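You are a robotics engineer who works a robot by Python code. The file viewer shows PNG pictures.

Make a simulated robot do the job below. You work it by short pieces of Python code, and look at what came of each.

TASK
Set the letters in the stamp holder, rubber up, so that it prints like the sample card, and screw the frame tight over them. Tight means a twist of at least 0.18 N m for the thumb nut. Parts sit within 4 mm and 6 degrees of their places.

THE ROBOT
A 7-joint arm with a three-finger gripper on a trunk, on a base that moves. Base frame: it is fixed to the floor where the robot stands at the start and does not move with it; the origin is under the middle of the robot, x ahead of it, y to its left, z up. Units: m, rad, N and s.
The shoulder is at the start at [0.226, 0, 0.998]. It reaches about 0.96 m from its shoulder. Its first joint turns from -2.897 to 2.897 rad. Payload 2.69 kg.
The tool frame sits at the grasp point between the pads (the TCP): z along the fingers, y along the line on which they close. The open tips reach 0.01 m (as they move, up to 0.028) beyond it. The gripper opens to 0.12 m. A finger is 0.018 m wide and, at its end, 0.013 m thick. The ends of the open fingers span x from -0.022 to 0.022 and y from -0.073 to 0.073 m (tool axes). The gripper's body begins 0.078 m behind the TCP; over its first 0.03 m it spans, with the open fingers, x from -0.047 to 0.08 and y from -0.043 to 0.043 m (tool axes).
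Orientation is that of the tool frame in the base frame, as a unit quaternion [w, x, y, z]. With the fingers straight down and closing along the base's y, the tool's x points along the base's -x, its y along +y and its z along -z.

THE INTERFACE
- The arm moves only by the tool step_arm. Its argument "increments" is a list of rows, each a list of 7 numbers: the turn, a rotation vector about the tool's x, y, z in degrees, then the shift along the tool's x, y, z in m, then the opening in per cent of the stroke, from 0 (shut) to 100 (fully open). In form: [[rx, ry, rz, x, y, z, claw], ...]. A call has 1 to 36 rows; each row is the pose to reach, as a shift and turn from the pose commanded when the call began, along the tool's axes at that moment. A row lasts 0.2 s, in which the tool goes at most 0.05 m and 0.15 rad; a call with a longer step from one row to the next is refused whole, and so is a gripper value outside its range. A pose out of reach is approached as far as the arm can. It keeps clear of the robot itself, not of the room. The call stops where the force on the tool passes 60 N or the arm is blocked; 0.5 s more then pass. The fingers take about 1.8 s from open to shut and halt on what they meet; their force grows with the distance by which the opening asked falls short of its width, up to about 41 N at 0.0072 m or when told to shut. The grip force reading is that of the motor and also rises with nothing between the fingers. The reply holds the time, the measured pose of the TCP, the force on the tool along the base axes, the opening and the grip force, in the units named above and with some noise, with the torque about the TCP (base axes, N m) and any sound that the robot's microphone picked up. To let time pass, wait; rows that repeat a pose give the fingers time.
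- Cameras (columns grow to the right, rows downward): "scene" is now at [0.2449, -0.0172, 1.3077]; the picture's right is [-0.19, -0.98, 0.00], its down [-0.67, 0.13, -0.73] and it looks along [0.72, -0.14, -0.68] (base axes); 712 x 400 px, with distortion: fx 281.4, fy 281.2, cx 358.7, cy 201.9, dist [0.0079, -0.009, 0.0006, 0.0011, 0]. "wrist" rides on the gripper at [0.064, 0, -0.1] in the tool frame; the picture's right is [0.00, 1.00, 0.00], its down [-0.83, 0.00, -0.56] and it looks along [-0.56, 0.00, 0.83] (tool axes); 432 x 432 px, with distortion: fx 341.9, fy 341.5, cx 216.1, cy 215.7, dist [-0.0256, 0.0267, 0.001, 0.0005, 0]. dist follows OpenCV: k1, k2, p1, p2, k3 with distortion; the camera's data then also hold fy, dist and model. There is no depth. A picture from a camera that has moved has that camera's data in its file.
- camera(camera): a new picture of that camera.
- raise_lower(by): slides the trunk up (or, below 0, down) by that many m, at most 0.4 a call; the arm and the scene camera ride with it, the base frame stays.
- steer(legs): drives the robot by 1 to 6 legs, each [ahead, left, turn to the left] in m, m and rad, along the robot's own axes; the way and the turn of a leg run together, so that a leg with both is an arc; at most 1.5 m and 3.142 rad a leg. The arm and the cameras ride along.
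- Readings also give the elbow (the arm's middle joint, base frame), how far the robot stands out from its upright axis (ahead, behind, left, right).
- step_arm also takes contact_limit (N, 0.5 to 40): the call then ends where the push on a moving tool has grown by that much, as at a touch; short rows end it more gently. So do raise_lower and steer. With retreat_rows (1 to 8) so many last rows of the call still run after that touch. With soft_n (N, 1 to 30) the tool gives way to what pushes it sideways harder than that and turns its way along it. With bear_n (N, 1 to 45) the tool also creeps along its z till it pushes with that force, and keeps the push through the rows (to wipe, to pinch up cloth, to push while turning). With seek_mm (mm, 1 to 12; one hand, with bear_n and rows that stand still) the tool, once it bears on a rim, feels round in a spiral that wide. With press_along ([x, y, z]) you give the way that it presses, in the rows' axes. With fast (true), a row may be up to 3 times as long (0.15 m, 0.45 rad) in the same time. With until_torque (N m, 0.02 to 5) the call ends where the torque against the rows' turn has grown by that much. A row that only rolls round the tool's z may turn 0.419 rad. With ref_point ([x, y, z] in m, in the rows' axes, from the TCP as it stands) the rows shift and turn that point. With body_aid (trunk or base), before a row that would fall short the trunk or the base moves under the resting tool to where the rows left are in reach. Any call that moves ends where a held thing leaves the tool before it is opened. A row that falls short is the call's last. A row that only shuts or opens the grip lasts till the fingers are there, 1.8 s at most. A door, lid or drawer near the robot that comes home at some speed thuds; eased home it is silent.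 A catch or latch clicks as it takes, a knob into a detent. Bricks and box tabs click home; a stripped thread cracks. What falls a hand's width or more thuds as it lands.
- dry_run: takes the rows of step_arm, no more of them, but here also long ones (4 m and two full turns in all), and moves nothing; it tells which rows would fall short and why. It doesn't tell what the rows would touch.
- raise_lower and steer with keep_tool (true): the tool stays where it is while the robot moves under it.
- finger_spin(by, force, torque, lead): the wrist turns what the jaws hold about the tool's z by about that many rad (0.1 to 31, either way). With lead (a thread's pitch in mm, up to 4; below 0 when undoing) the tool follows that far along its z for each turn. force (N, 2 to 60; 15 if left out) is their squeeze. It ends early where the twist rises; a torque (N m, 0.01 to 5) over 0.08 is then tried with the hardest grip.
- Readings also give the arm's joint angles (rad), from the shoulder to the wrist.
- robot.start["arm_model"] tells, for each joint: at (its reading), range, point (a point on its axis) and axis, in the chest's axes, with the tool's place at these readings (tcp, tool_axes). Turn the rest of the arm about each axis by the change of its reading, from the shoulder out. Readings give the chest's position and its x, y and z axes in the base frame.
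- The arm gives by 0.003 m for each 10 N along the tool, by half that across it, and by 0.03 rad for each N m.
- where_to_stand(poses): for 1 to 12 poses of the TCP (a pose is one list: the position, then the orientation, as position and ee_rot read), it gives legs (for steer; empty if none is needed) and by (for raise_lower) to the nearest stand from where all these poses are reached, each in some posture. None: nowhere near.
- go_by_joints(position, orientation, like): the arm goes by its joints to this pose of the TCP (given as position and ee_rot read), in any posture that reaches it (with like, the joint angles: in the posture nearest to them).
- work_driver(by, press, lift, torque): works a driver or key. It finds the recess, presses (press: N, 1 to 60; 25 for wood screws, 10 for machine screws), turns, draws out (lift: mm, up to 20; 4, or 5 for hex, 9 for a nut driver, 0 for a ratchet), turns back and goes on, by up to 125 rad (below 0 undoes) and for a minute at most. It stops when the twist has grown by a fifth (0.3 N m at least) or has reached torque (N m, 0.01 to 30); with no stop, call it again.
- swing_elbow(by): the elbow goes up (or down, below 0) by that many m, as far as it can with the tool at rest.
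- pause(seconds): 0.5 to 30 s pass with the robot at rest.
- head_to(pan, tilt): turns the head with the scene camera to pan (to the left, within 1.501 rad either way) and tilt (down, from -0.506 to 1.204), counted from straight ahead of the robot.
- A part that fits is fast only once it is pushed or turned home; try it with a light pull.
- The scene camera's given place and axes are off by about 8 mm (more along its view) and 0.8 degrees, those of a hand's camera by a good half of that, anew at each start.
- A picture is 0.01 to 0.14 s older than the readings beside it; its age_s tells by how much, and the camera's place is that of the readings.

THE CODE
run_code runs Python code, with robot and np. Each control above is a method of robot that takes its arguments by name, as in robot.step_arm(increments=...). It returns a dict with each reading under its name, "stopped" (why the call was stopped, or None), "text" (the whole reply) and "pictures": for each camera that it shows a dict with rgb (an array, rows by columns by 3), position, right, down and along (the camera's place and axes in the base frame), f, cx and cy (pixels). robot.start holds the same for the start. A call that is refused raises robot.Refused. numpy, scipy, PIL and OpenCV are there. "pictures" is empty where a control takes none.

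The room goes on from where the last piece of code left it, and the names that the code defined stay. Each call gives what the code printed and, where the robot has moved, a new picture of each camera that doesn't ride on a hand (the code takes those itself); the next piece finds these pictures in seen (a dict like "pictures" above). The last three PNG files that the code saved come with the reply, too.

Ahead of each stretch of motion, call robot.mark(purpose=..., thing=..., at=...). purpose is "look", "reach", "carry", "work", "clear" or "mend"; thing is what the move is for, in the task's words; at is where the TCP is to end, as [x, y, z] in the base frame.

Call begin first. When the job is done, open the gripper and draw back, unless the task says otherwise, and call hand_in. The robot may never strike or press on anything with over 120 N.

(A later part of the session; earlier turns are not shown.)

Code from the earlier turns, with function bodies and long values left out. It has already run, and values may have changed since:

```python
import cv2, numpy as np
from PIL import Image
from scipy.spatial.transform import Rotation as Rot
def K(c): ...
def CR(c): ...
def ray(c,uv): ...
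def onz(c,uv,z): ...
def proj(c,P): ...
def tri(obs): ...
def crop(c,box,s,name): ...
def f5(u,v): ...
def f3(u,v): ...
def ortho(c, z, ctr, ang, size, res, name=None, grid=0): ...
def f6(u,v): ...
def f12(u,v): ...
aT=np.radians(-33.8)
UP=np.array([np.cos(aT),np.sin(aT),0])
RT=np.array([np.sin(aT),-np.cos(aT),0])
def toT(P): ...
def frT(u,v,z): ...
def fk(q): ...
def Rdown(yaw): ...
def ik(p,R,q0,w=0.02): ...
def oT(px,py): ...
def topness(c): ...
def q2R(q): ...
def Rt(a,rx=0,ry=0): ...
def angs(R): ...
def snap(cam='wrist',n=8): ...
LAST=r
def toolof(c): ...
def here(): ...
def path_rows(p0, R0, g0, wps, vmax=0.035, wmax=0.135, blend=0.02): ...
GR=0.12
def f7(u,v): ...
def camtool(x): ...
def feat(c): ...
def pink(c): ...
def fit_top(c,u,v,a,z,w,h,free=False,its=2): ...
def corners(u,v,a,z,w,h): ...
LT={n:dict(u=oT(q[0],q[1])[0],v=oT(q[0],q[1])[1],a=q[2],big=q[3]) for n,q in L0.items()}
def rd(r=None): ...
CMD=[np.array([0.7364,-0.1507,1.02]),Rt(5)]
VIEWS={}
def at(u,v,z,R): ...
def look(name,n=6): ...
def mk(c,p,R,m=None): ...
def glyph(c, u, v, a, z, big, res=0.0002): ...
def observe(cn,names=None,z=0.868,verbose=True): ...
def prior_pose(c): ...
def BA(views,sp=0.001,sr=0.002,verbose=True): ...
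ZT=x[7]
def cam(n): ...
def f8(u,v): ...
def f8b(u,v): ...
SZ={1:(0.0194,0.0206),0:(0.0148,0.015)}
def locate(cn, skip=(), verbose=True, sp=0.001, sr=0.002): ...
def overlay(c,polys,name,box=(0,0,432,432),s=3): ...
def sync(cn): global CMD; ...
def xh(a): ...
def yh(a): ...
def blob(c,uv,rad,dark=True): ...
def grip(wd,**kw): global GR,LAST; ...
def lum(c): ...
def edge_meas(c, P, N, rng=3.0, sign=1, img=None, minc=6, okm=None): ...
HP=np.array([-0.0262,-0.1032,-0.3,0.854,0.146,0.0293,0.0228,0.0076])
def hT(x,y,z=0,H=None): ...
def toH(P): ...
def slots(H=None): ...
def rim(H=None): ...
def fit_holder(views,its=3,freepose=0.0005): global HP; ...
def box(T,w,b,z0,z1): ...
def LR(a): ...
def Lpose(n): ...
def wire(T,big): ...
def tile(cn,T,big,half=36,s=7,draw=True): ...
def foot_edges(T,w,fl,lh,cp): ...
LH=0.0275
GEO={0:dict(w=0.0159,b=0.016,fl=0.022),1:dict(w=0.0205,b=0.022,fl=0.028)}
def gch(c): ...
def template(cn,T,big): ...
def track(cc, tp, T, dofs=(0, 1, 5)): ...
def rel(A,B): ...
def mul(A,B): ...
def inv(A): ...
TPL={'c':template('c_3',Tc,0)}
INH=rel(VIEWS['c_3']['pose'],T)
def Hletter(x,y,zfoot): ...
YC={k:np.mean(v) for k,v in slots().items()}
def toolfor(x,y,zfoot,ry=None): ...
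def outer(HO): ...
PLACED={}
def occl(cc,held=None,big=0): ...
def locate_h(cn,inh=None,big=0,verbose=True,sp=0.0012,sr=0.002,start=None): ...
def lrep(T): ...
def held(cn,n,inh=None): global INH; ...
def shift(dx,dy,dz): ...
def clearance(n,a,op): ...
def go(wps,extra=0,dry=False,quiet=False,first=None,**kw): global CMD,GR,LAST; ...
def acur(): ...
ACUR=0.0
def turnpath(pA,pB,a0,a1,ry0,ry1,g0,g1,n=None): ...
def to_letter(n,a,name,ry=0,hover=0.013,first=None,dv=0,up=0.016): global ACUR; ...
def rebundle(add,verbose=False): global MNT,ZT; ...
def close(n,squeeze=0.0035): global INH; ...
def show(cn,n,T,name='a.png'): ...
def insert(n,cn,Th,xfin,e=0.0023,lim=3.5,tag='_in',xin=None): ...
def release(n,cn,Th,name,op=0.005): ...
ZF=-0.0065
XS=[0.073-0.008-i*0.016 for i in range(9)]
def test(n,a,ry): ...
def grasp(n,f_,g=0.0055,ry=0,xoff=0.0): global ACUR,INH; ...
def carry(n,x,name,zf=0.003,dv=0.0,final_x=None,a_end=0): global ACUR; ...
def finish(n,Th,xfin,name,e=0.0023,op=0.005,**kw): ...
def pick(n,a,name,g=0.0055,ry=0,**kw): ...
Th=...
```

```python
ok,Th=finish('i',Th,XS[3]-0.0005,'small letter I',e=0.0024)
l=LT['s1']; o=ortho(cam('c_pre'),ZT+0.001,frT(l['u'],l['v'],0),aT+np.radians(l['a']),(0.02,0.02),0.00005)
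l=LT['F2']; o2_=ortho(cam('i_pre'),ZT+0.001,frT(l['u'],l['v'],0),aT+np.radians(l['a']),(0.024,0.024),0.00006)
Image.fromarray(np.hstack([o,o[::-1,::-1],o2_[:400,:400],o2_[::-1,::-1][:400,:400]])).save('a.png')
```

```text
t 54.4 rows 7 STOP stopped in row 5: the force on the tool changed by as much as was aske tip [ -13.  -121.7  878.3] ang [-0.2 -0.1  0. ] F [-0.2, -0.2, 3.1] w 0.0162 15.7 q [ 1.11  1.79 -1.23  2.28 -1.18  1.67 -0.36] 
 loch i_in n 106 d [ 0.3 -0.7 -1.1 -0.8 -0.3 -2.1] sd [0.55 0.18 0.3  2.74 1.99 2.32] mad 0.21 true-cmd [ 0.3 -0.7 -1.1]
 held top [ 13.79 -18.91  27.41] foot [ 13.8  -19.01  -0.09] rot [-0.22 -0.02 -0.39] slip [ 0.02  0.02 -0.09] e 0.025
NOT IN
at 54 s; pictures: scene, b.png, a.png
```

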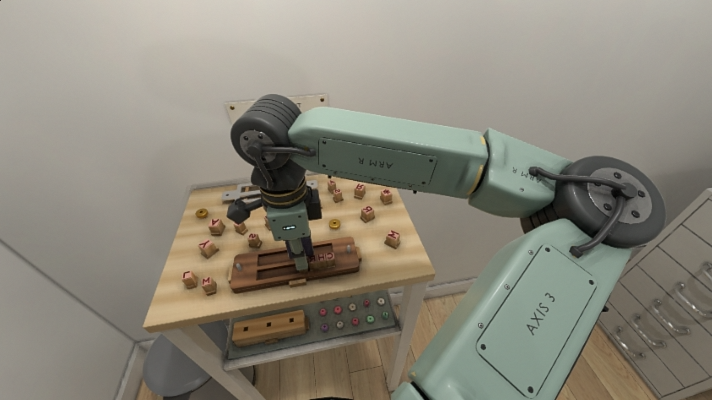

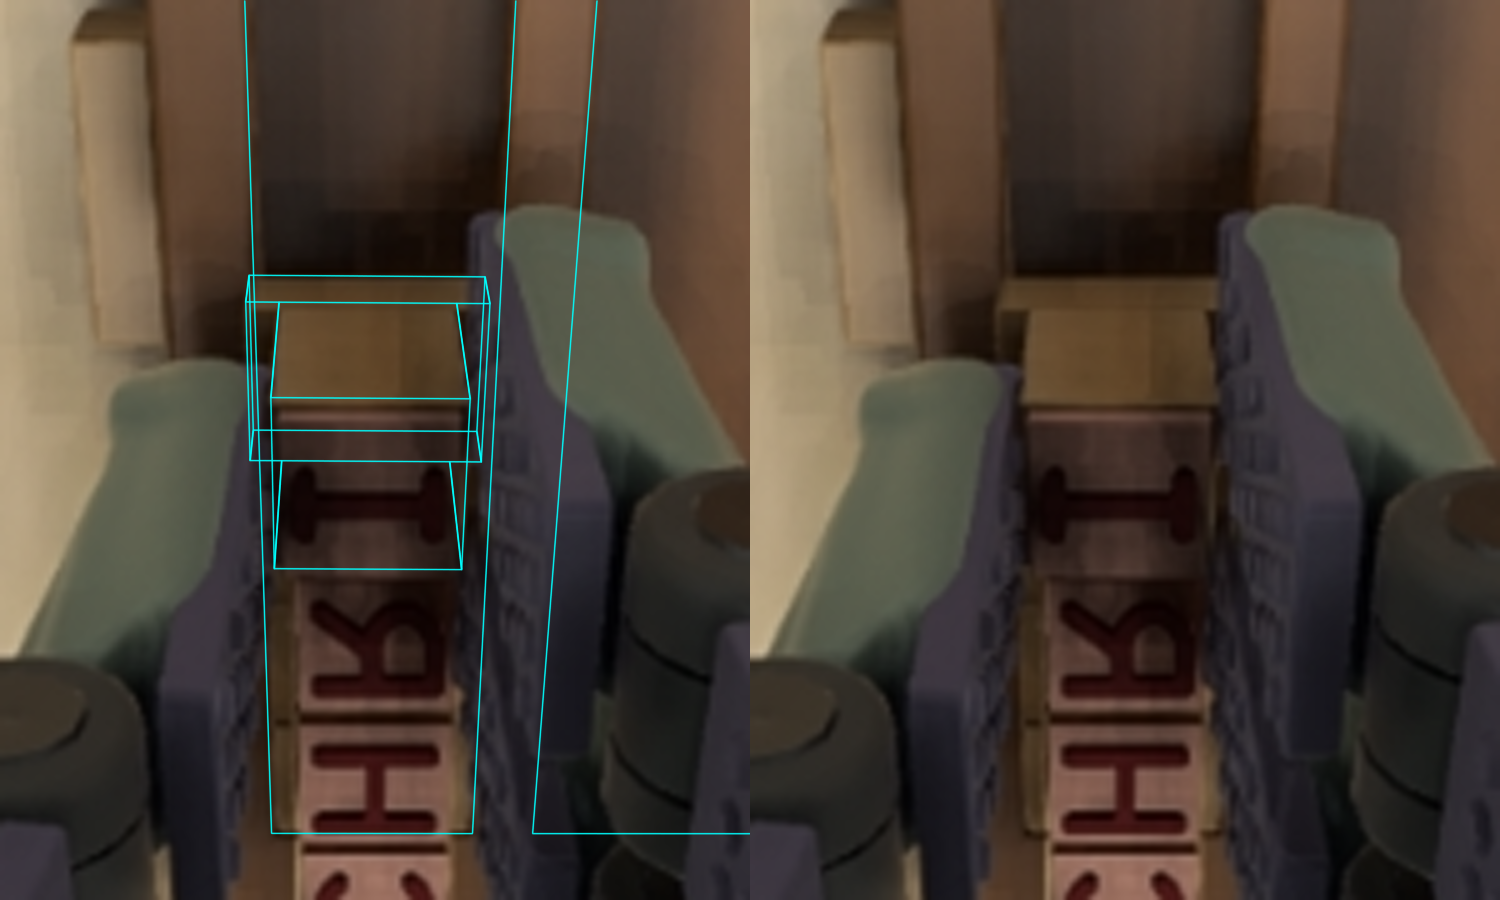

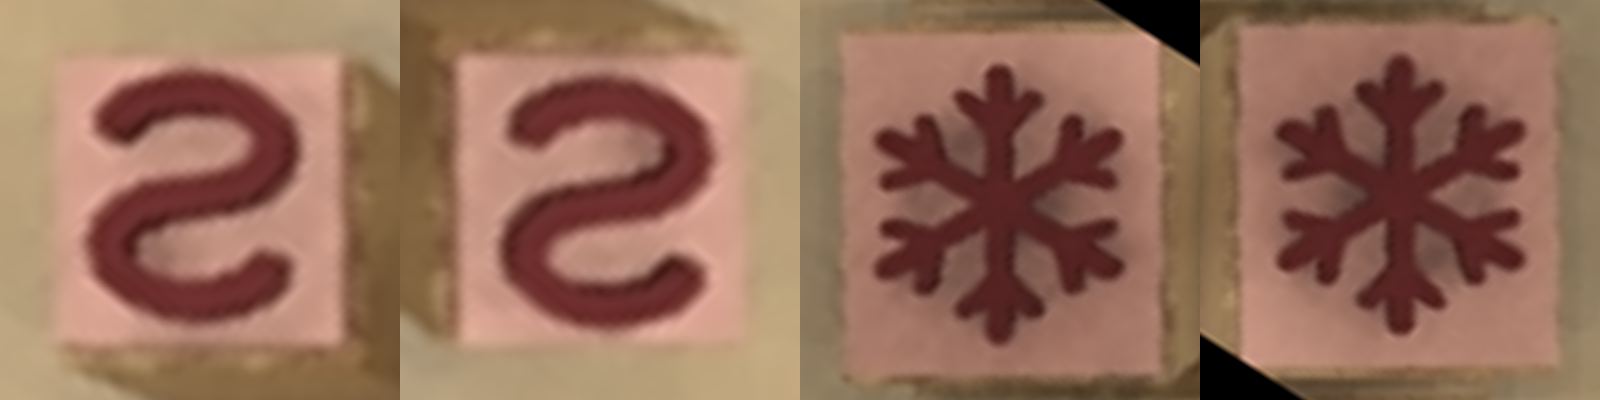

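```python
def nudge(n,cn,Th,y=None,z=0.0012,x=None,tag='_n'):
    big=LT[n]['big']; sync(cn); ft=toH(Th[0]-Th[1][:,2]*LH); y=YC[big] if y is None else y; dx=0 if x is None else x-ft[0]
    go([(shift(0,0,max(0,z-ft[2])),CMD[1],GR,0.003),(shift(dx,y-ft[1],z-ft[2]),CMD[1],GR,0.003)],extra=1)
    look(n+tag); return held(n+tag,n)
robot.mark(purpose='mend',thing='small letter I',at=list(CMD[0]+0.001*UP+0.003*RT-[0,0,0.002]))
Th=nudge('i','i_in',Th,y=YC[0]+0.0003,z=0.0015)
```

```text
t 55.2 rows 2  tip [ -14.8 -121.3  878.1] ang [-0.3 -0.1  0.1] F [-1.1, 0.4, 0.1] w 0.0162 15.6 q [ 1.11  1.79 -1.23  2.27 -1.18  1.67 -0.36] 
 loch i_n n 105 d [ 0.7 -0.7  0.3 -0.8 -0.4 -1.8] sd [0.59 0.18 0.28 2.8  2.15 1.91] mad 0.25 true-cmd [-1.2 -0.2 -1.7]
 held top [ 12.61 -17.77  27.26] foot [ 12.6  -17.87  -0.24] rot [-0.21  0.02 -0.36] slip [-0.01  0.    0.13] e 0.022
at 55 s; pictures: scene
```

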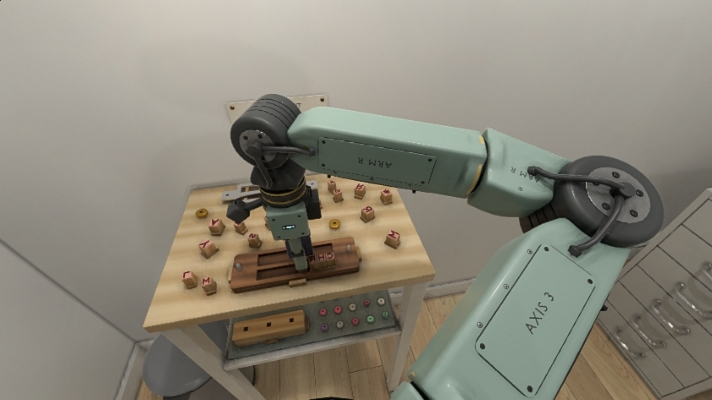

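```python
def settle(n,cn,Th,xfin,name,op=0.005,**kw):
    Th=insert(n,cn,Th,xfin,**kw); ft=toH(Th[0]-Th[1][:,2]*LH)
    if ft[2]<-0.0012 and abs(ft[1]-YC[LT[n]['big']])<0.0009:
        T=release(n,n+'_in',Th,name,op); show(n+'_rel',n,T,'b.png'); return True,T
    show(n+'_in',n,Th,'b.png'); print('NOT IN'); return False,Th
robot.mark(purpose='carry',thing='small letter I',at=list(CMD[0]+0.004*RT-[0,0,0.003]))
ok,Th=settle('i','i_n',Th,XS[3]-0.0008,'small letter I',e=0.0037)
```

```text
t 56.3 rows 6 STOP stopped in row 3: the force on the tool changed by as much as was aske tip [ -13.6 -120.8  877.3] ang [-0.2  0.   0.1] F [-0.2, 0.5, -0.1] w 0.0162 15.8 q [ 1.11  1.79 -1.24  2.27 -1.18  1.67 -0.36] 
 loch i_in n 105 d [-0.5 -0.3 -1.2 -0.7  0.  -3.3] sd [0.56 0.17 0.3  2.56 1.91 2.03] mad 0.27 true-cmd [-0.5 -0.3 -1.2]
 held top [ 12.53 -17.44  26.52] foot [ 12.51 -17.58  -0.98] rot [-0.31  0.03 -0.41] slip [ 0.01  0.   -0.08] e 0.024
NOT IN
at 56 s; pictures: scene, b.png
```

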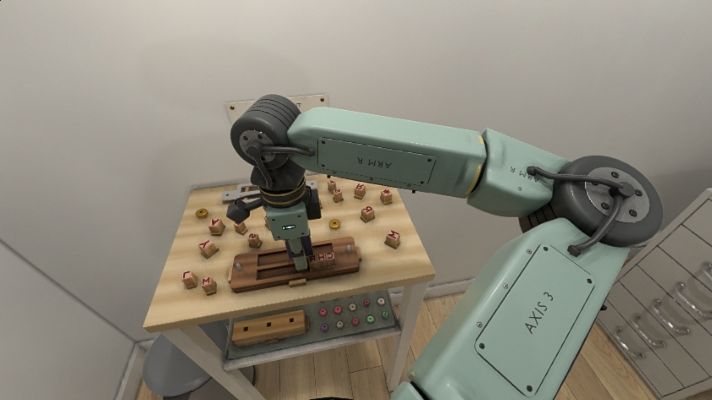

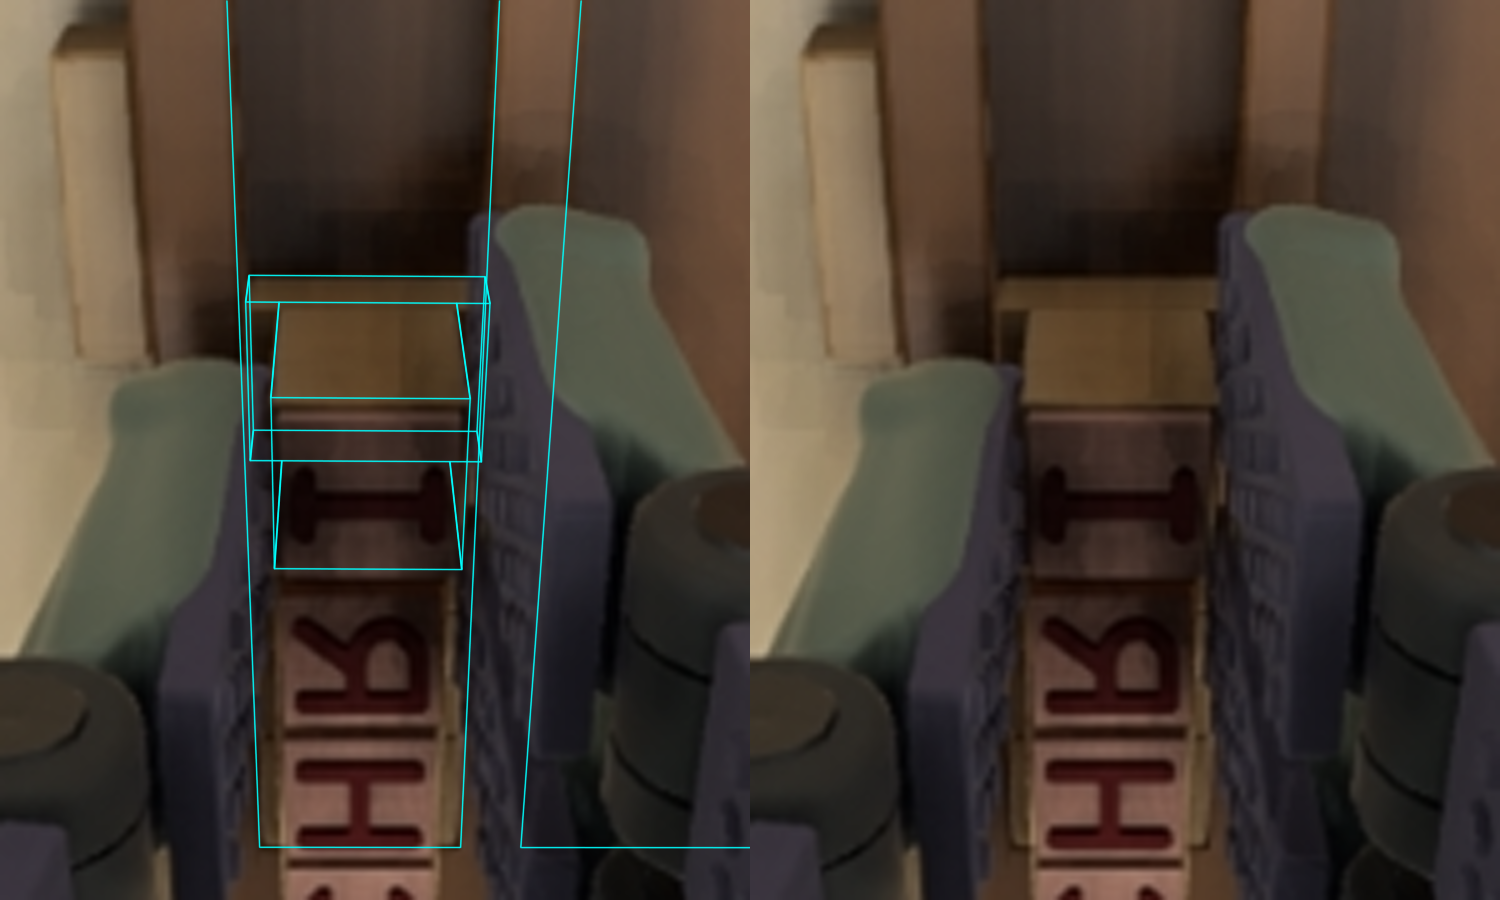

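```python
ok,Th=settle('i','i_in',Th,XS[3]-0.0008,'small letter I',e=0.0024,lim=4)
```

```text
t 57.5 rows 5  tip [ -11.4 -120.5  876.1] ang [-0.2 -0.   0.1] F [-0.3, 0.5, -0.1] w 0.0162 15.7 q [ 1.12  1.79 -1.24  2.28 -1.19  1.67 -0.36] 
 loch i_in n 105 d [ 1.2 -1.5 -1.2 -1.  -0.3 -3.9] sd [0.61 0.2  0.33 3.53 2.09 2.06] mad 0.29 true-cmd [-0.4  0.4 -0.6]
 held top [ 15.77 -17.46  24.53] foot [ 15.74 -17.59  -2.97] rot [-0.27  0.07 -0.31] slip [-0.01  0.01  0.09] e 0.023
grip t 58.1 None w 0.0204 f 0.1 F [0.1, -0.1, -0.6] [0.6762, -0.0236, 0.9042]
 settled top [ 13.96 -17.54  21.  ] foot [ 13.96 -17.54  -6.5 ] rot [0.   0.   0.85] d [-1.81 -0.07  0.85] e 0.017
at 58 s; pictures: scene, b.png
```

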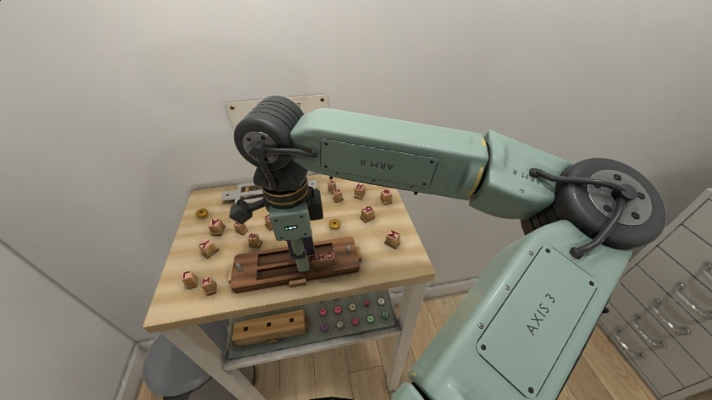

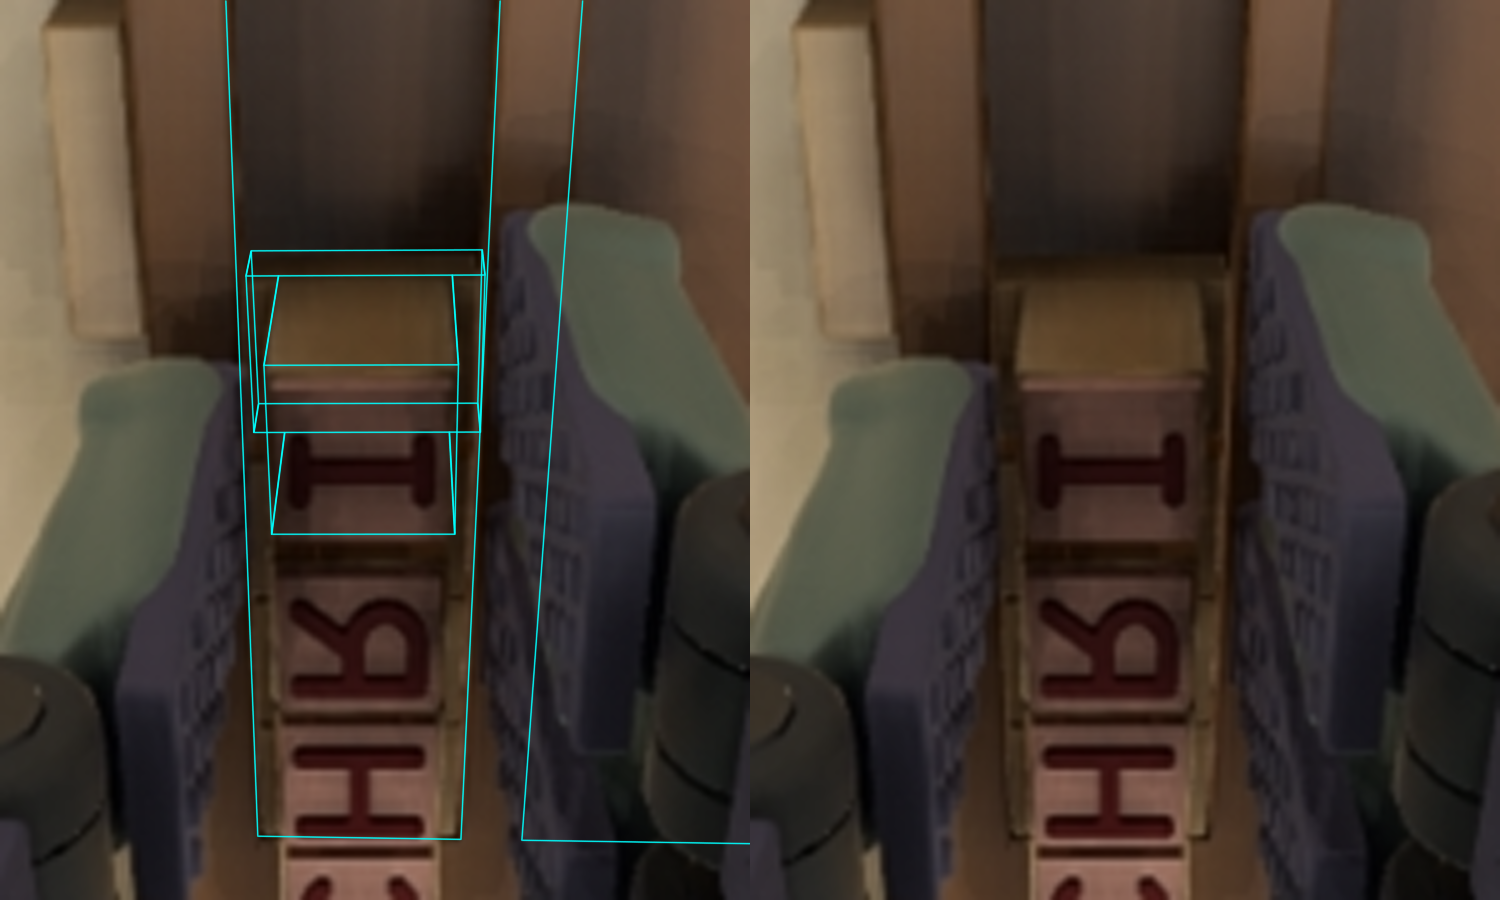

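```python
def close(n,squeeze=0.0035):
    global INH
    big=LT[n]['big']; grip(GEO[big]['b']-squeeze)
    cn=n+'_sh'; c=look(cn); gch(c); c['pose']=VIEWS[n+'_at']['pose']
    T,y,e=track(cam(cn),TPL[n],mul(c['pose'],INH)); p,R=rel(c['pose'],T)
    z=R[:,2].copy(); z[1]=0; z/=np.linalg.norm(z); yv=R[:,1]-z*(z@R[:,1]); yv/=np.linalg.norm(yv)   # the pads square the letter
    INH=(p,np.array([np.cross(yv,z),yv,z]).T); print(' shut slip',(y[:3]*[1e3,1e3,57.3]).round(2),'e',round(e,3),'in tool',(INH[0]*1000).round(2))
    LT[n]['gone']=1
def carry(n,x,name,zf=0.0035,dv=0.0,final_x=None,a_end=0,yb=0.0013):
    global ACUR
    big=LT[n]['big']; p0,R0=CMD; ry0=angs(R0)[2]
    pe,Re=toolfor(x,YC[big],zf); ae=angs(Re); a1=a_end+((ae[0]-a_end+180)%360-180); assert abs(a1-a_end)<8
    Re=Rt(a1,0,ae[2]); pe=Hletter(x,YC[big]+yb,zf)[0]-Re@INH[0]
    zc=0.883-(ZT-LH)
    pA=p0+[0,0,0.031]+dv*UP; pB=pe+0.003*UP-0.001*RT; pB[2]=p0[2]+zc
    pA2=pA+(pB-pA)*0.08; pA2[2]=p0[2]+zc-0.004
    tp=turnpath(pA2,pB,ACUR,a1,ry0,ae[2],GR,GR)
    wp=[(pA,R0,GR,0.02),(pA2,R0,GR,0.02)]+tp+[(pe+[0,0,0.008]+0.0015*UP-0.0005*RT,Re,GR,0.014),(pe,Re,GR,0.007)]
    assert go(wp,dry=True,extra=1)
    robot.mark(purpose='carry',thing=name,at=list(pe-[0,0,zf+0.002]+((final_x-x)*RT if final_x is not None else 0)))
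    r=go(wp,extra=1); ACUR=a1
    cn=n+'_over'; look(cn); return held(cn,n)
PLACED['i']=Hletter(0.0155,YC[0],ZF)
LT['s1']['a']=-73.3
if pick('s1',-73.3,'small letter S',up=0.012):
    Th=carry('s1',XS[4]-0.0045,'small letter S',final_x=XS[4]); show('s1_over','s1',Th,'b.png')
```

```text
t 61.5 rows 14  tip [ 80.9  70.6 879.8] ang [-73.2  -0.3   1.3] F [0.1, 1.0, 0.0] w 0.025 0.1 q [ 0.97  1.89 -1.5   1.62 -1.26  1.6   0.36] 
 loc s1_pre ['F2', 's1', 't', 'a'] d [-0.9  1.3 -0.6 -0.3  0.2 -0.4] res [-0.2  0.4 -0.1 -0.4  0.3  0.3 -0.1 -0.4] true-cmd [0.5 0.4 2.1]
 letter s1 d 0.1 -0.2 a -73.4 wh 15.32 15.11 rms 0.07 vis 1.01
t 62.9 rows 6  tip [ 80.8  70.  859.7] ang [-73.1   0.3   0.1] F [0.2, 0.0, -0.2] w 0.025 0.1 q [ 0.96  1.86 -1.53  1.62 -1.27  1.59  0.36] 
 loc s1_at ['s1', 't', 'a'] d [-0.6  1.1 -0.3  0.   0.1  0.8] res [-0.1  0.2  0.3  0.2 -0.2 -0.4] true-cmd [-0.3  0.2  0.3]
 at: in tool [-0.2   0.35 22.79] depth 5.21 yaw 0.4 wh 15.57 15.37
grip t 64.0 None w 0.016 f 16.7 F [-0.9, -0.2, 0.2] [0.7832, -0.2061, 0.8879]
 shut slip [-0.08 -0.41  0.06] e 0.023 in tool [-0.12 -0.05 22.79]
t 67.5 rows 17  tip [ -31.8 -122.   880. ] ang [-1.2  0.3 -0.2] F [-0.2, 0.3, -0.8] w 0.016 15.3 q [ 1.05  1.81 -1.23  2.26 -1.17  1.67 -0.29] 
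 loch s1_over n 108 d [ 0.7 -1.  -0.4 -0.8 -0.5 -1.5] sd [0.65 0.17 0.3  2.78 2.15 1.51] mad 0.18 true-cmd [-1.2 -2.1 -0.5]
 held top [ -4.58 -18.99  30.49] foot [ -4.45 -19.15   3.  ] rot [-0.34 -0.27 -0.81] slip [ 0.01  0.   -0.25] e 0.029
at 68 s; pictures: scene, a.png, b.png
```

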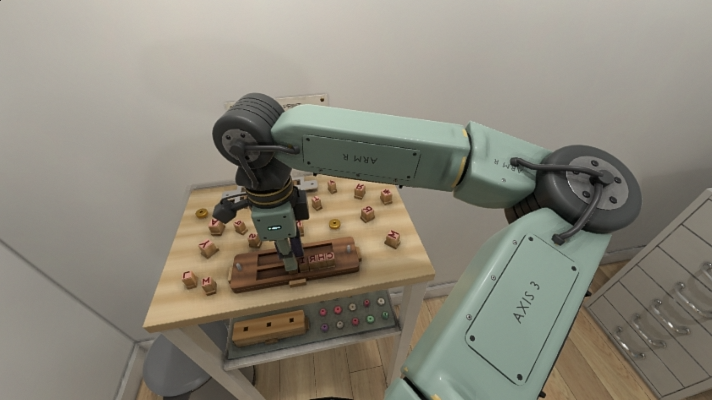

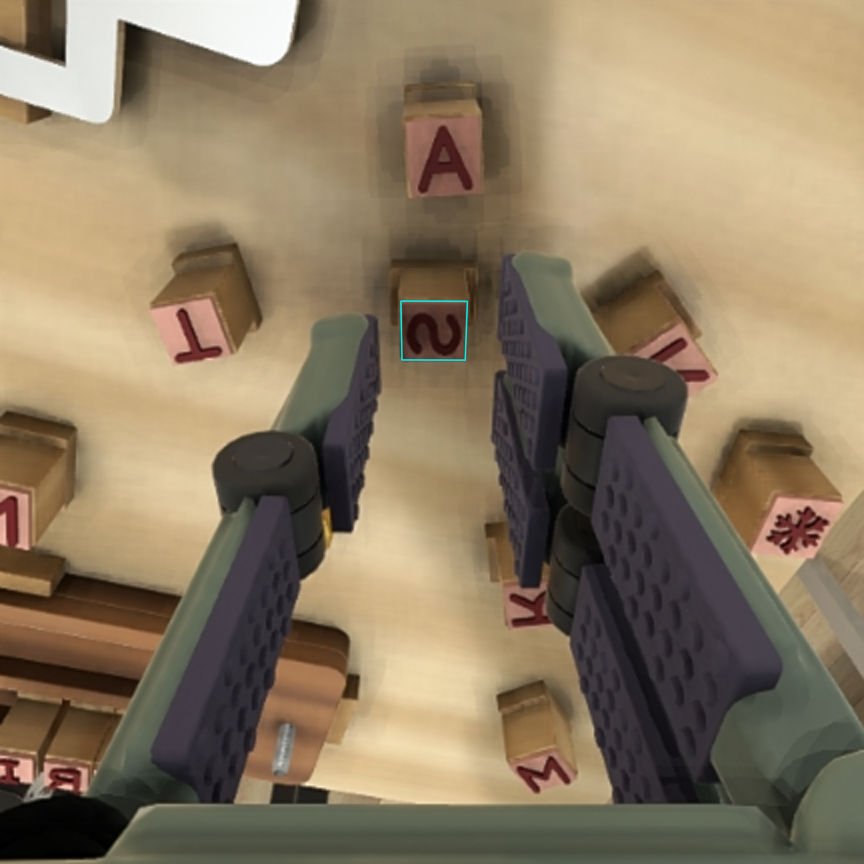

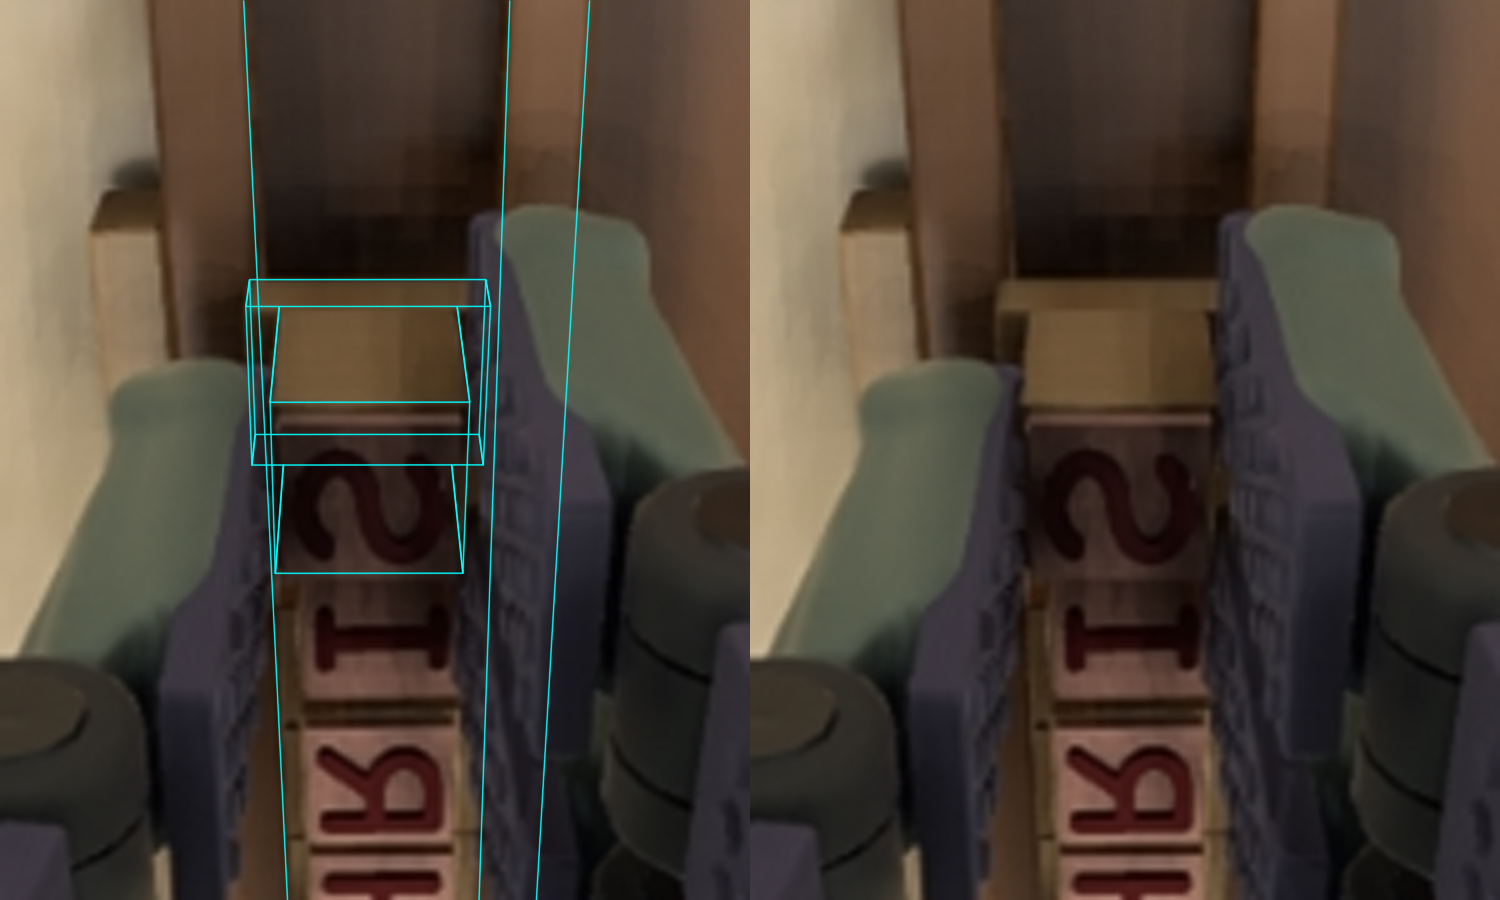

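```python
def sync(cn,gain=0.3):
    global CMD
    p,R=VIEWS[cn]['pose']
    if VIEWS[cn].get('synced'): gain=0
    VIEWS[cn]['synced']=1
    d=Rot.from_matrix(R@CMD[1].T).as_rotvec(); CMD=[p.copy(),Rot.from_rotvec(d*gain).as_matrix()@CMD[1]]
def foot(Th): return toH(Th[0]-Th[1][:,2]*LH)
def trim(n,cn,Th,x=None,z=0.0018,tol=0.00035,tries=2):
    big=LT[n]['big']
    for k in range(tries):
        ft=foot(Th); dy=YC[big]-ft[1]; dx=0 if x is None else x-ft[0]
        if -0.0009<dy<tol and abs(dx)<0.0005: break
        sync(cn); go([(shift(dx,dy,min(0,z-ft[2]) if k==0 else 0),CMD[1],GR,0.003)],extra=1)
        cn=n+'_t%d'%k; look(cn); Th=held(cn,n)
    return cn,Th
cn,Th=trim('s1','s1_over',Th)
ok,Th=settle('s1',cn,Th,XS[4]-0.0006,'small letter S',e=0.0025)
```

```text
t 68.0 rows 2  tip [ -30.7 -121.6  880.2] ang [-1.3  0.4 -0.2] F [0.1, 0.2, 0.1] w 0.016 15.9 q [ 1.05  1.81 -1.24  2.26 -1.17  1.67 -0.3 ] 
 loch s1_t0 n 112 d [-0.6 -0.5 -0.9 -0.8  0.2 -0.9] sd [0.62 0.18 0.32 2.8  1.96 1.51] mad 0.24 true-cmd [ 0.2 -0.1  0.2]
 held top [ -4.35 -17.93  29.54] foot [ -4.23 -18.12   2.04] rot [-0.4  -0.24 -0.53] slip [0.02 0.   0.32] e 0.028
t 69.7 rows 7  tip [ -27.  -120.8  876.5] ang [-1.3  0.3 -0.1] F [-0.3, 0.1, 0.6] w 0.016 15.1 q [ 1.07  1.8  -1.24  2.26 -1.18  1.67 -0.3 ] 
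 loch s1_in n 106 d [ 0.6 -0.3 -0.7 -1.4 -0.3 -1.2] sd [0.61 0.31 0.35 5.81 1.96 1.47] mad 0.19 true-cmd [0.3 0.3 0.9]
 held top [  0.61 -17.49  25.93] foot [  0.71 -17.69  -1.57] rot [-0.41 -0.22 -0.84] slip [-0.01 -0.   -0.34] e 0.029
grip t 70.3 None w 0.0204 f 0.1 F [0.0, -0.8, 0.1] [0.6849, -0.0104, 0.9044]
 settled top [  0.28 -17.78  21.  ] foot [  0.28 -17.78  -6.5 ] rot [ 0.    0.   -0.64] d [-0.33 -0.28 -0.64] e 0.021
at 70 s; pictures: scene, b.png
```

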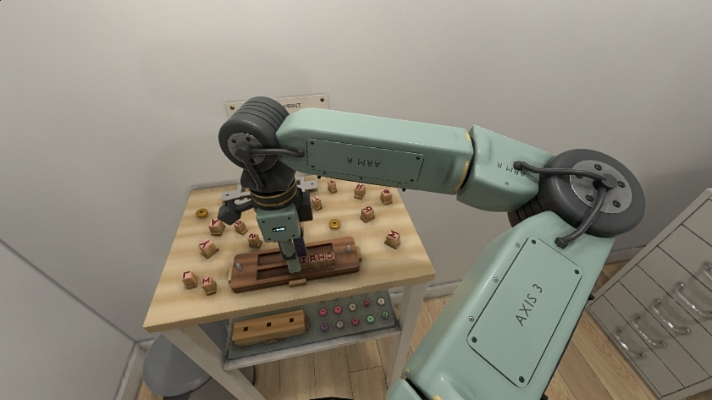

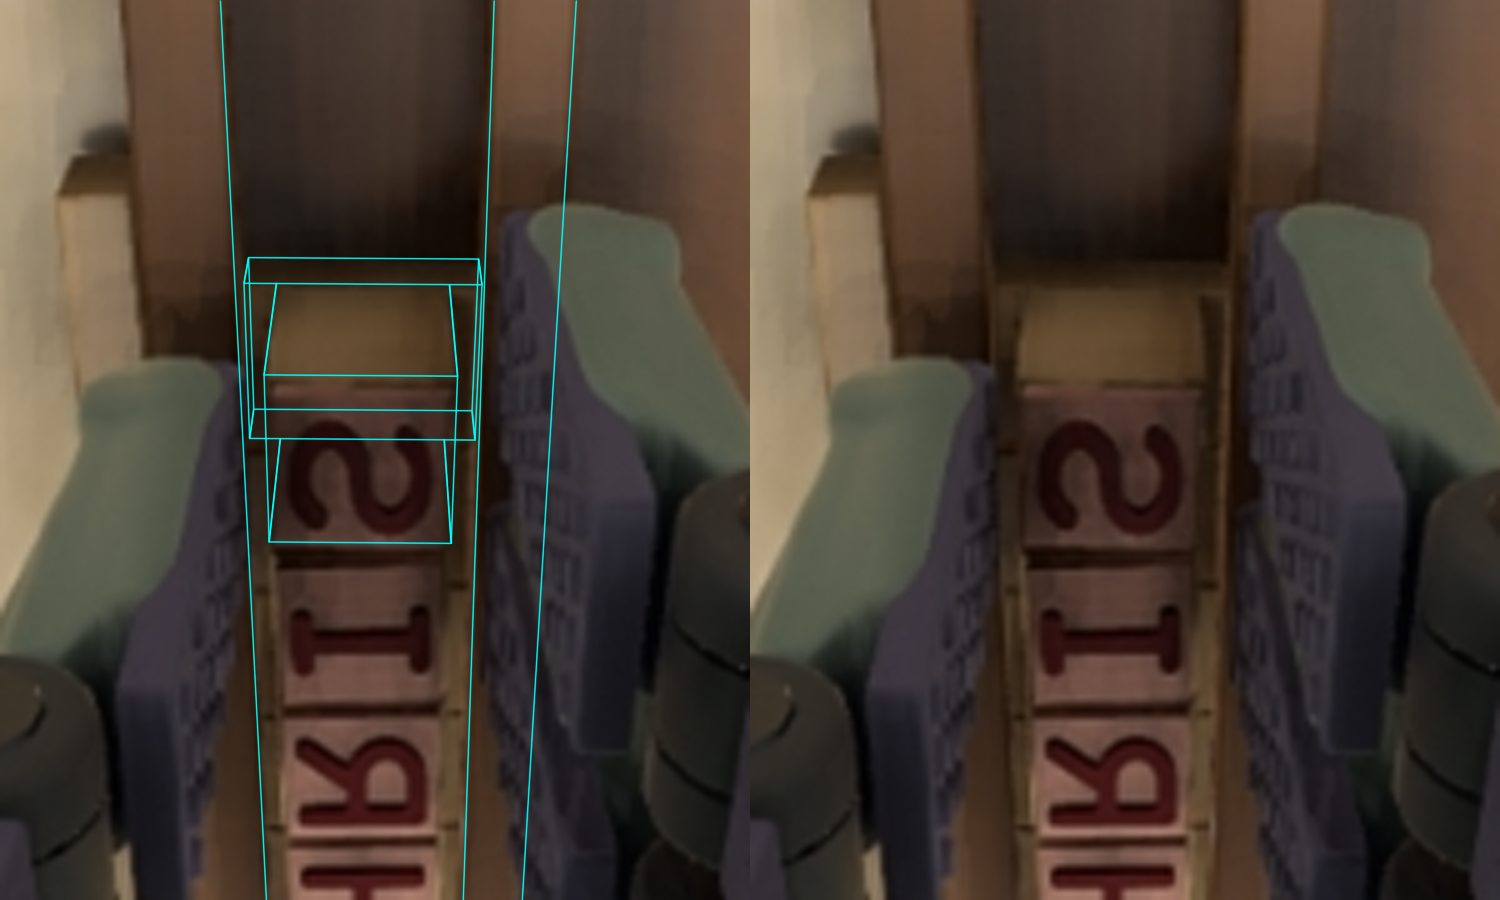

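```python
def do(n,a,name,xfin,gap=0.004,a_end=0,e=0.0026,g=0.0058,up=0.012):
    global Th
    if not pick(n,a,name,up=up,g=g): return False
    Th=carry(n,xfin-gap,name,final_x=xfin,a_end=a_end)
    cn,Th=trim(n,n+'_over',Th)
    ok,Th=settle(n,cn,Th,xfin,name,e=e); return ok
do('t',-152.7,'small letter T',XS[5]-0.0006)
```

```text
t 75.3 rows 24  tip [ 25.5  55.9 878.2] ang [-152.6    0.2    0.2] F [-0.3, 0.1, 0.5] w 0.024 0.0 q [ 0.9   1.92 -1.52  1.68 -1.22  1.58  1.87] 
 loc t_pre ['t'] d [ 0.1  0.7 -0.2 -0.1 -0.1  0. ] res [-0.1 -0. ] true-cmd [-0.6  0.9  0.4]
 letter t d -0.2 -0.1 a -152.1 wh 15.74 15.26 rms 0.07 vis 0.98
t 76.6 rows 5  tip [ 25.9  53.3 859.5] ang [-152.     0.2    0.2] F [-0.1, -0.2, -1.0] w 0.024 0.1 q [ 0.91  1.9  -1.54  1.71 -1.24  1.56  1.87] 
 loc t_at ['t'] d [ 0.6  0.9 -0.5 -0.1 -0.  -0. ] res [-0.  -0.1] true-cmd [ 0.2 -0.9  0.8]
 at: in tool [ 0.09 -0.77 23.02] depth 4.98 yaw 0.49 wh 15.84 15.42
grip t 77.7 None w 0.016 f 16.2 F [-0.5, -0.2, -0.1] [0.8001, -0.153, 0.887]
 shut slip [0.79 0.72 0.6 ] e 0.022 in tool [-0.69 -0.04 23.02]
t 83.2 rows 27  tip [ -47.5 -120.   880.5] ang [-1.3 -0.1  0.2] F [0.3, -0.3, -0.8] w 0.016 15.8 q [ 1.01  1.81 -1.24  2.26 -1.18  1.66 -0.26] 
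 loch t_over n 120 d [ 0.5 -1.7 -0.1 -0.7 -0.  -3.1] sd [0.13 0.17 0.22 2.61 1.4  1.3 ] mad 0.21 true-cmd [-0.3 -1.2 -0.4]
 held top [-19.8  -17.96  30.55] foot [-19.8  -17.91   3.05] rot [ 0.11 -0.01 -0.28] slip [ 0.07 -0.05 -0.22] e 0.027
t 84.5 rows 7 STOP stopped in row 4: the force on the tool changed by as much as was aske tip [ -47.4 -119.4  877.4] ang [-1.3 -0.2  0.3] F [-1.0, 1.0, 0.2] w 0.016 15.8 q [ 1.01  1.81 -1.25  2.26 -1.18  1.65 -0.25] 
 loch t_in n 114 d [ 0.2 -1.  -0.7 -0.8 -0.2 -1.2] sd [0.19 0.16 0.21 2.64 1.39 1.28] mad 0.23 true-cmd [ 0.2 -1.  -0.7]
 held top [-20.32 -17.63  27.22] foot [-20.33 -17.57  -0.28] rot [ 0.13  0.02 -0.18] slip [0.   0.01 0.06] e 0.027
NOT IN
at 85 s; pictures: scene, a.png, b.png
```

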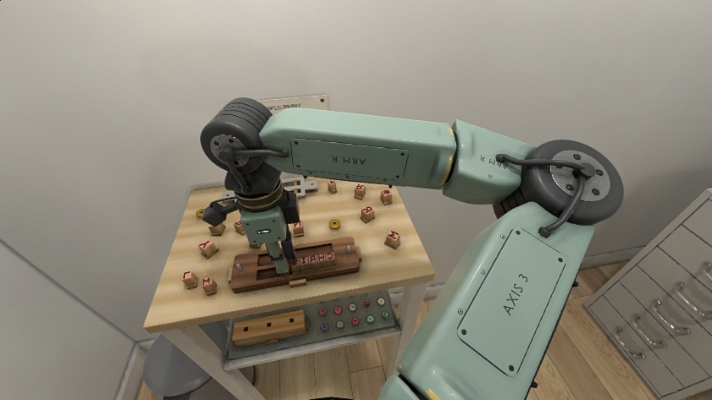

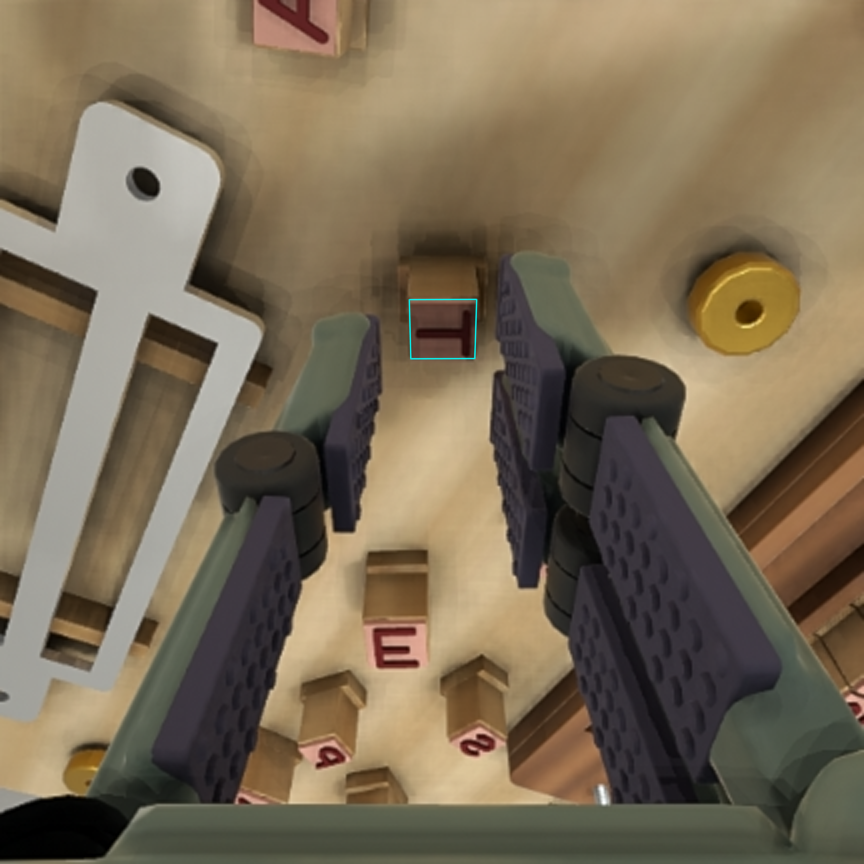

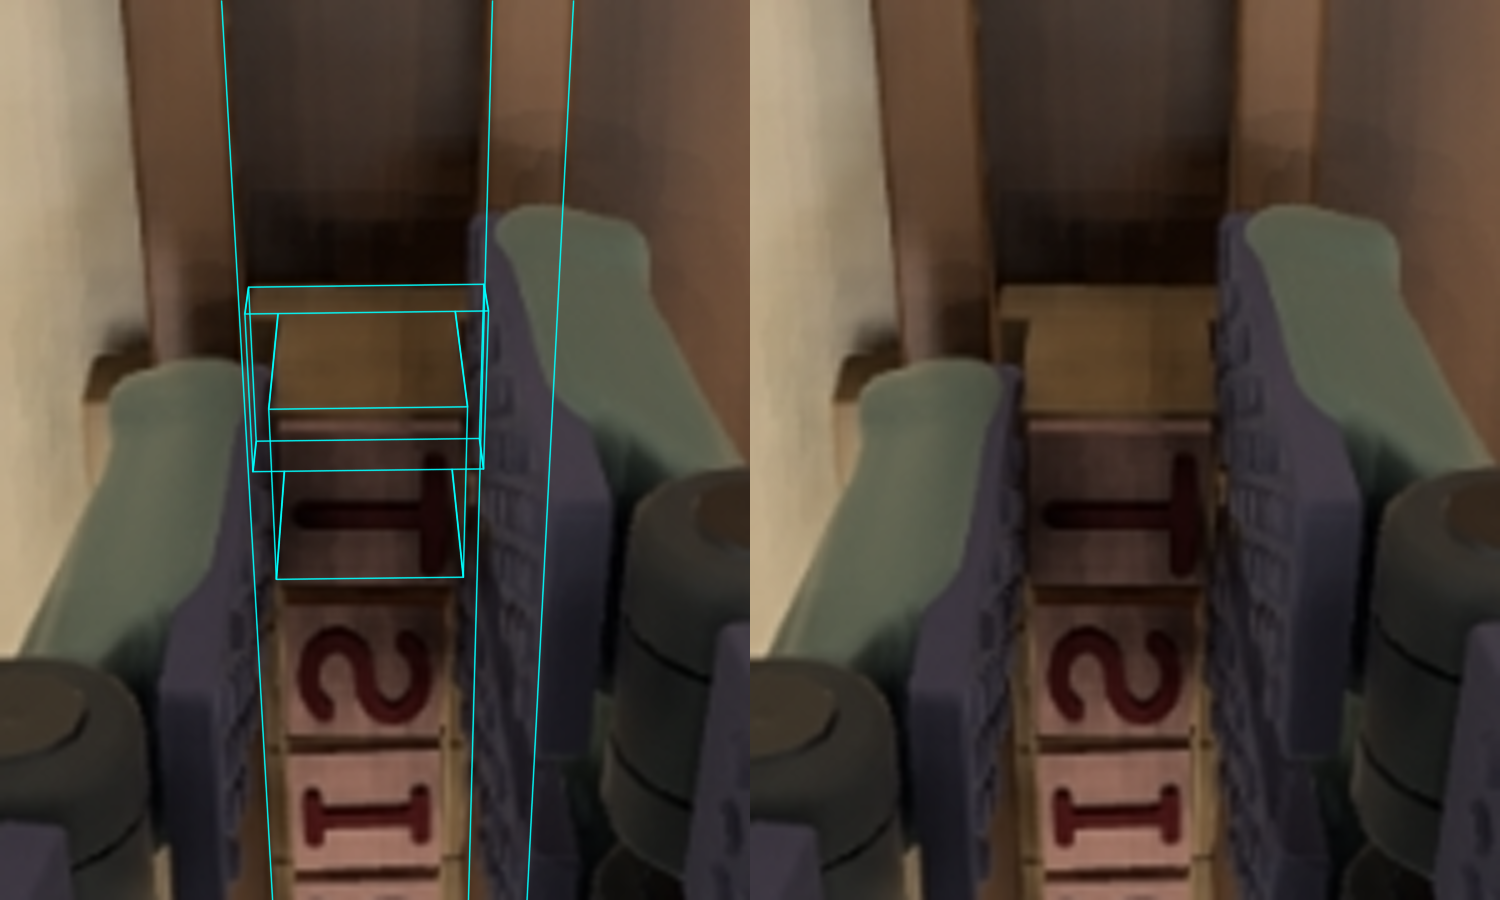

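```python
YA=-0.0003
def square(I):
    p,R=I; z=R[:,2].copy(); z[1]=0; z/=np.linalg.norm(z); yv=np.array([0,np.sign(R[1,1]),0.])
    return np.array([p[0],-0.0001+0.3*(p[1]+0.0001),p[2]]),np.array([np.cross(yv,z),yv,z]).T
def close(n,squeeze=0.0035):
    global INH
    big=LT[n]['big']; grip(GEO[big]['b']-squeeze)
    cn=n+'_sh'; c=look(cn); gch(c); c['pose']=VIEWS[n+'_at']['pose']
    T,y,e=track(cam(cn),TPL[n],mul(c['pose'],INH)); I=rel(c['pose'],T)
    print(' shut slip',(y[:3]*[1e3,1e3,57.3]).round(2),'e',round(e,3),'in tool',(I[0]*1000).round(2),'yaw',round(np.degrees(I[1][0,1]),2))
    INH=square(I); TPL[n]=template(cn,mul(c['pose'],INH),big); LT[n]['gone']=1
def insert(n,cn,Th,xfin,e=0.0023,lim=3.5,tag='_in',xin=None):
    big=LT[n]['big']; sync(cn); ft=foot(Th); dy=YC[big]+YA-ft[1]; dx0=0 if xin is None else xin-ft[0]
    dyaw=-np.degrees(Rot.from_matrix(LR(HP[2]).T@Th[1]).as_rotvec())[2]
    R=Rot.from_rotvec([0,0,np.radians(dyaw)]).as_matrix()@CMD[1] if abs(dyaw)>0.5 else CMD[1]
    wp=[(shift(dx0,dy,min(0,0.0015-ft[2])),R,GR,0.002),(shift(dx0,dy,-e-ft[2]),R,GR,0.002)]
    if ft[2]<0.0018 and (abs(dy)>0.0004 or abs(dyaw)>0.5): wp[0]=wp[0][:3]+(max(abs(dy),1e-4)/1.5,)
    if xfin is not None: wp.append((shift(xfin-ft[0],dy,-e-ft[2]),R,GR,0.002))
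    r=go(wp,contact_limit=lim,extra=1)
    look(n+tag); return held(n+tag,n)
def trim(n,cn,Th,x=None,z=0.0018,tol=0.0003,tries=2):
    big=LT[n]['big']
    for k in range(tries):
        ft=foot(Th); dy=YC[big]+YA-ft[1]; dx=0 if x is None else x-ft[0]
        if -0.0011<dy<tol+0.0002 and abs(dx)<0.0005: break
        sync(cn); go([(shift(dx,dy,min(0,z-ft[2]) if k==0 else 0),CMD[1],GR,0.003)],extra=1)
        cn=n+'_t%d'%k; look(cn); Th=held(cn,n)
    return cn,Th
INH=square(INH); Th=mul(VIEWS['t_in']['pose'],INH); TPL['t']=template('t_in',Th,0); print(lrep(Th))
robot.mark(purpose='mend',thing='small letter T',at=list(CMD[0]+0.004*RT-[0,0,0.002]))
ok,Th=settle('t','t_in',Th,XS[5]-0.0006,'small letter T',e=0.0028,lim=4)
```

```text
top [-20.32 -17.64  27.22] foot [-20.33 -17.58  -0.28] rot [ 0.13  0.02 -1.11]
t 86.3 rows 8  tip [ -42.8 -120.3  873.1] ang [-0.3 -0.1  0.4] F [1.2, -0.8, -0.3] w 0.016 16.3 q [ 1.03  1.8  -1.25  2.27 -1.19  1.65 -0.28] 
 loch t_in n 122 d [ 0.5 -1.3 -0.3 -0.8 -0.4 -1.1] sd [0.11 0.15 0.2  2.59 1.4  1.16] mad 0.19 true-cmd [ 0.2 -0.  -1.3]
 held top [-15.51 -18.44  23.37] foot [-15.58 -18.42  -4.13] rot [ 0.05  0.15 -0.31] slip [-0.02 -0.01 -0.27] e 0.014
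grip t 86.9 None w 0.0207 f 0.1 F [0.4, -0.5, -0.8] [0.6937, 0.0025, 0.9011]
 settled top [-17.17 -17.85  21.  ] foot [-17.17 -17.85  -6.5 ] rot [ 0.    0.   -1.22] d [-1.67  0.59 -1.22] e 0.035
at 87 s; pictures: scene, b.png
```

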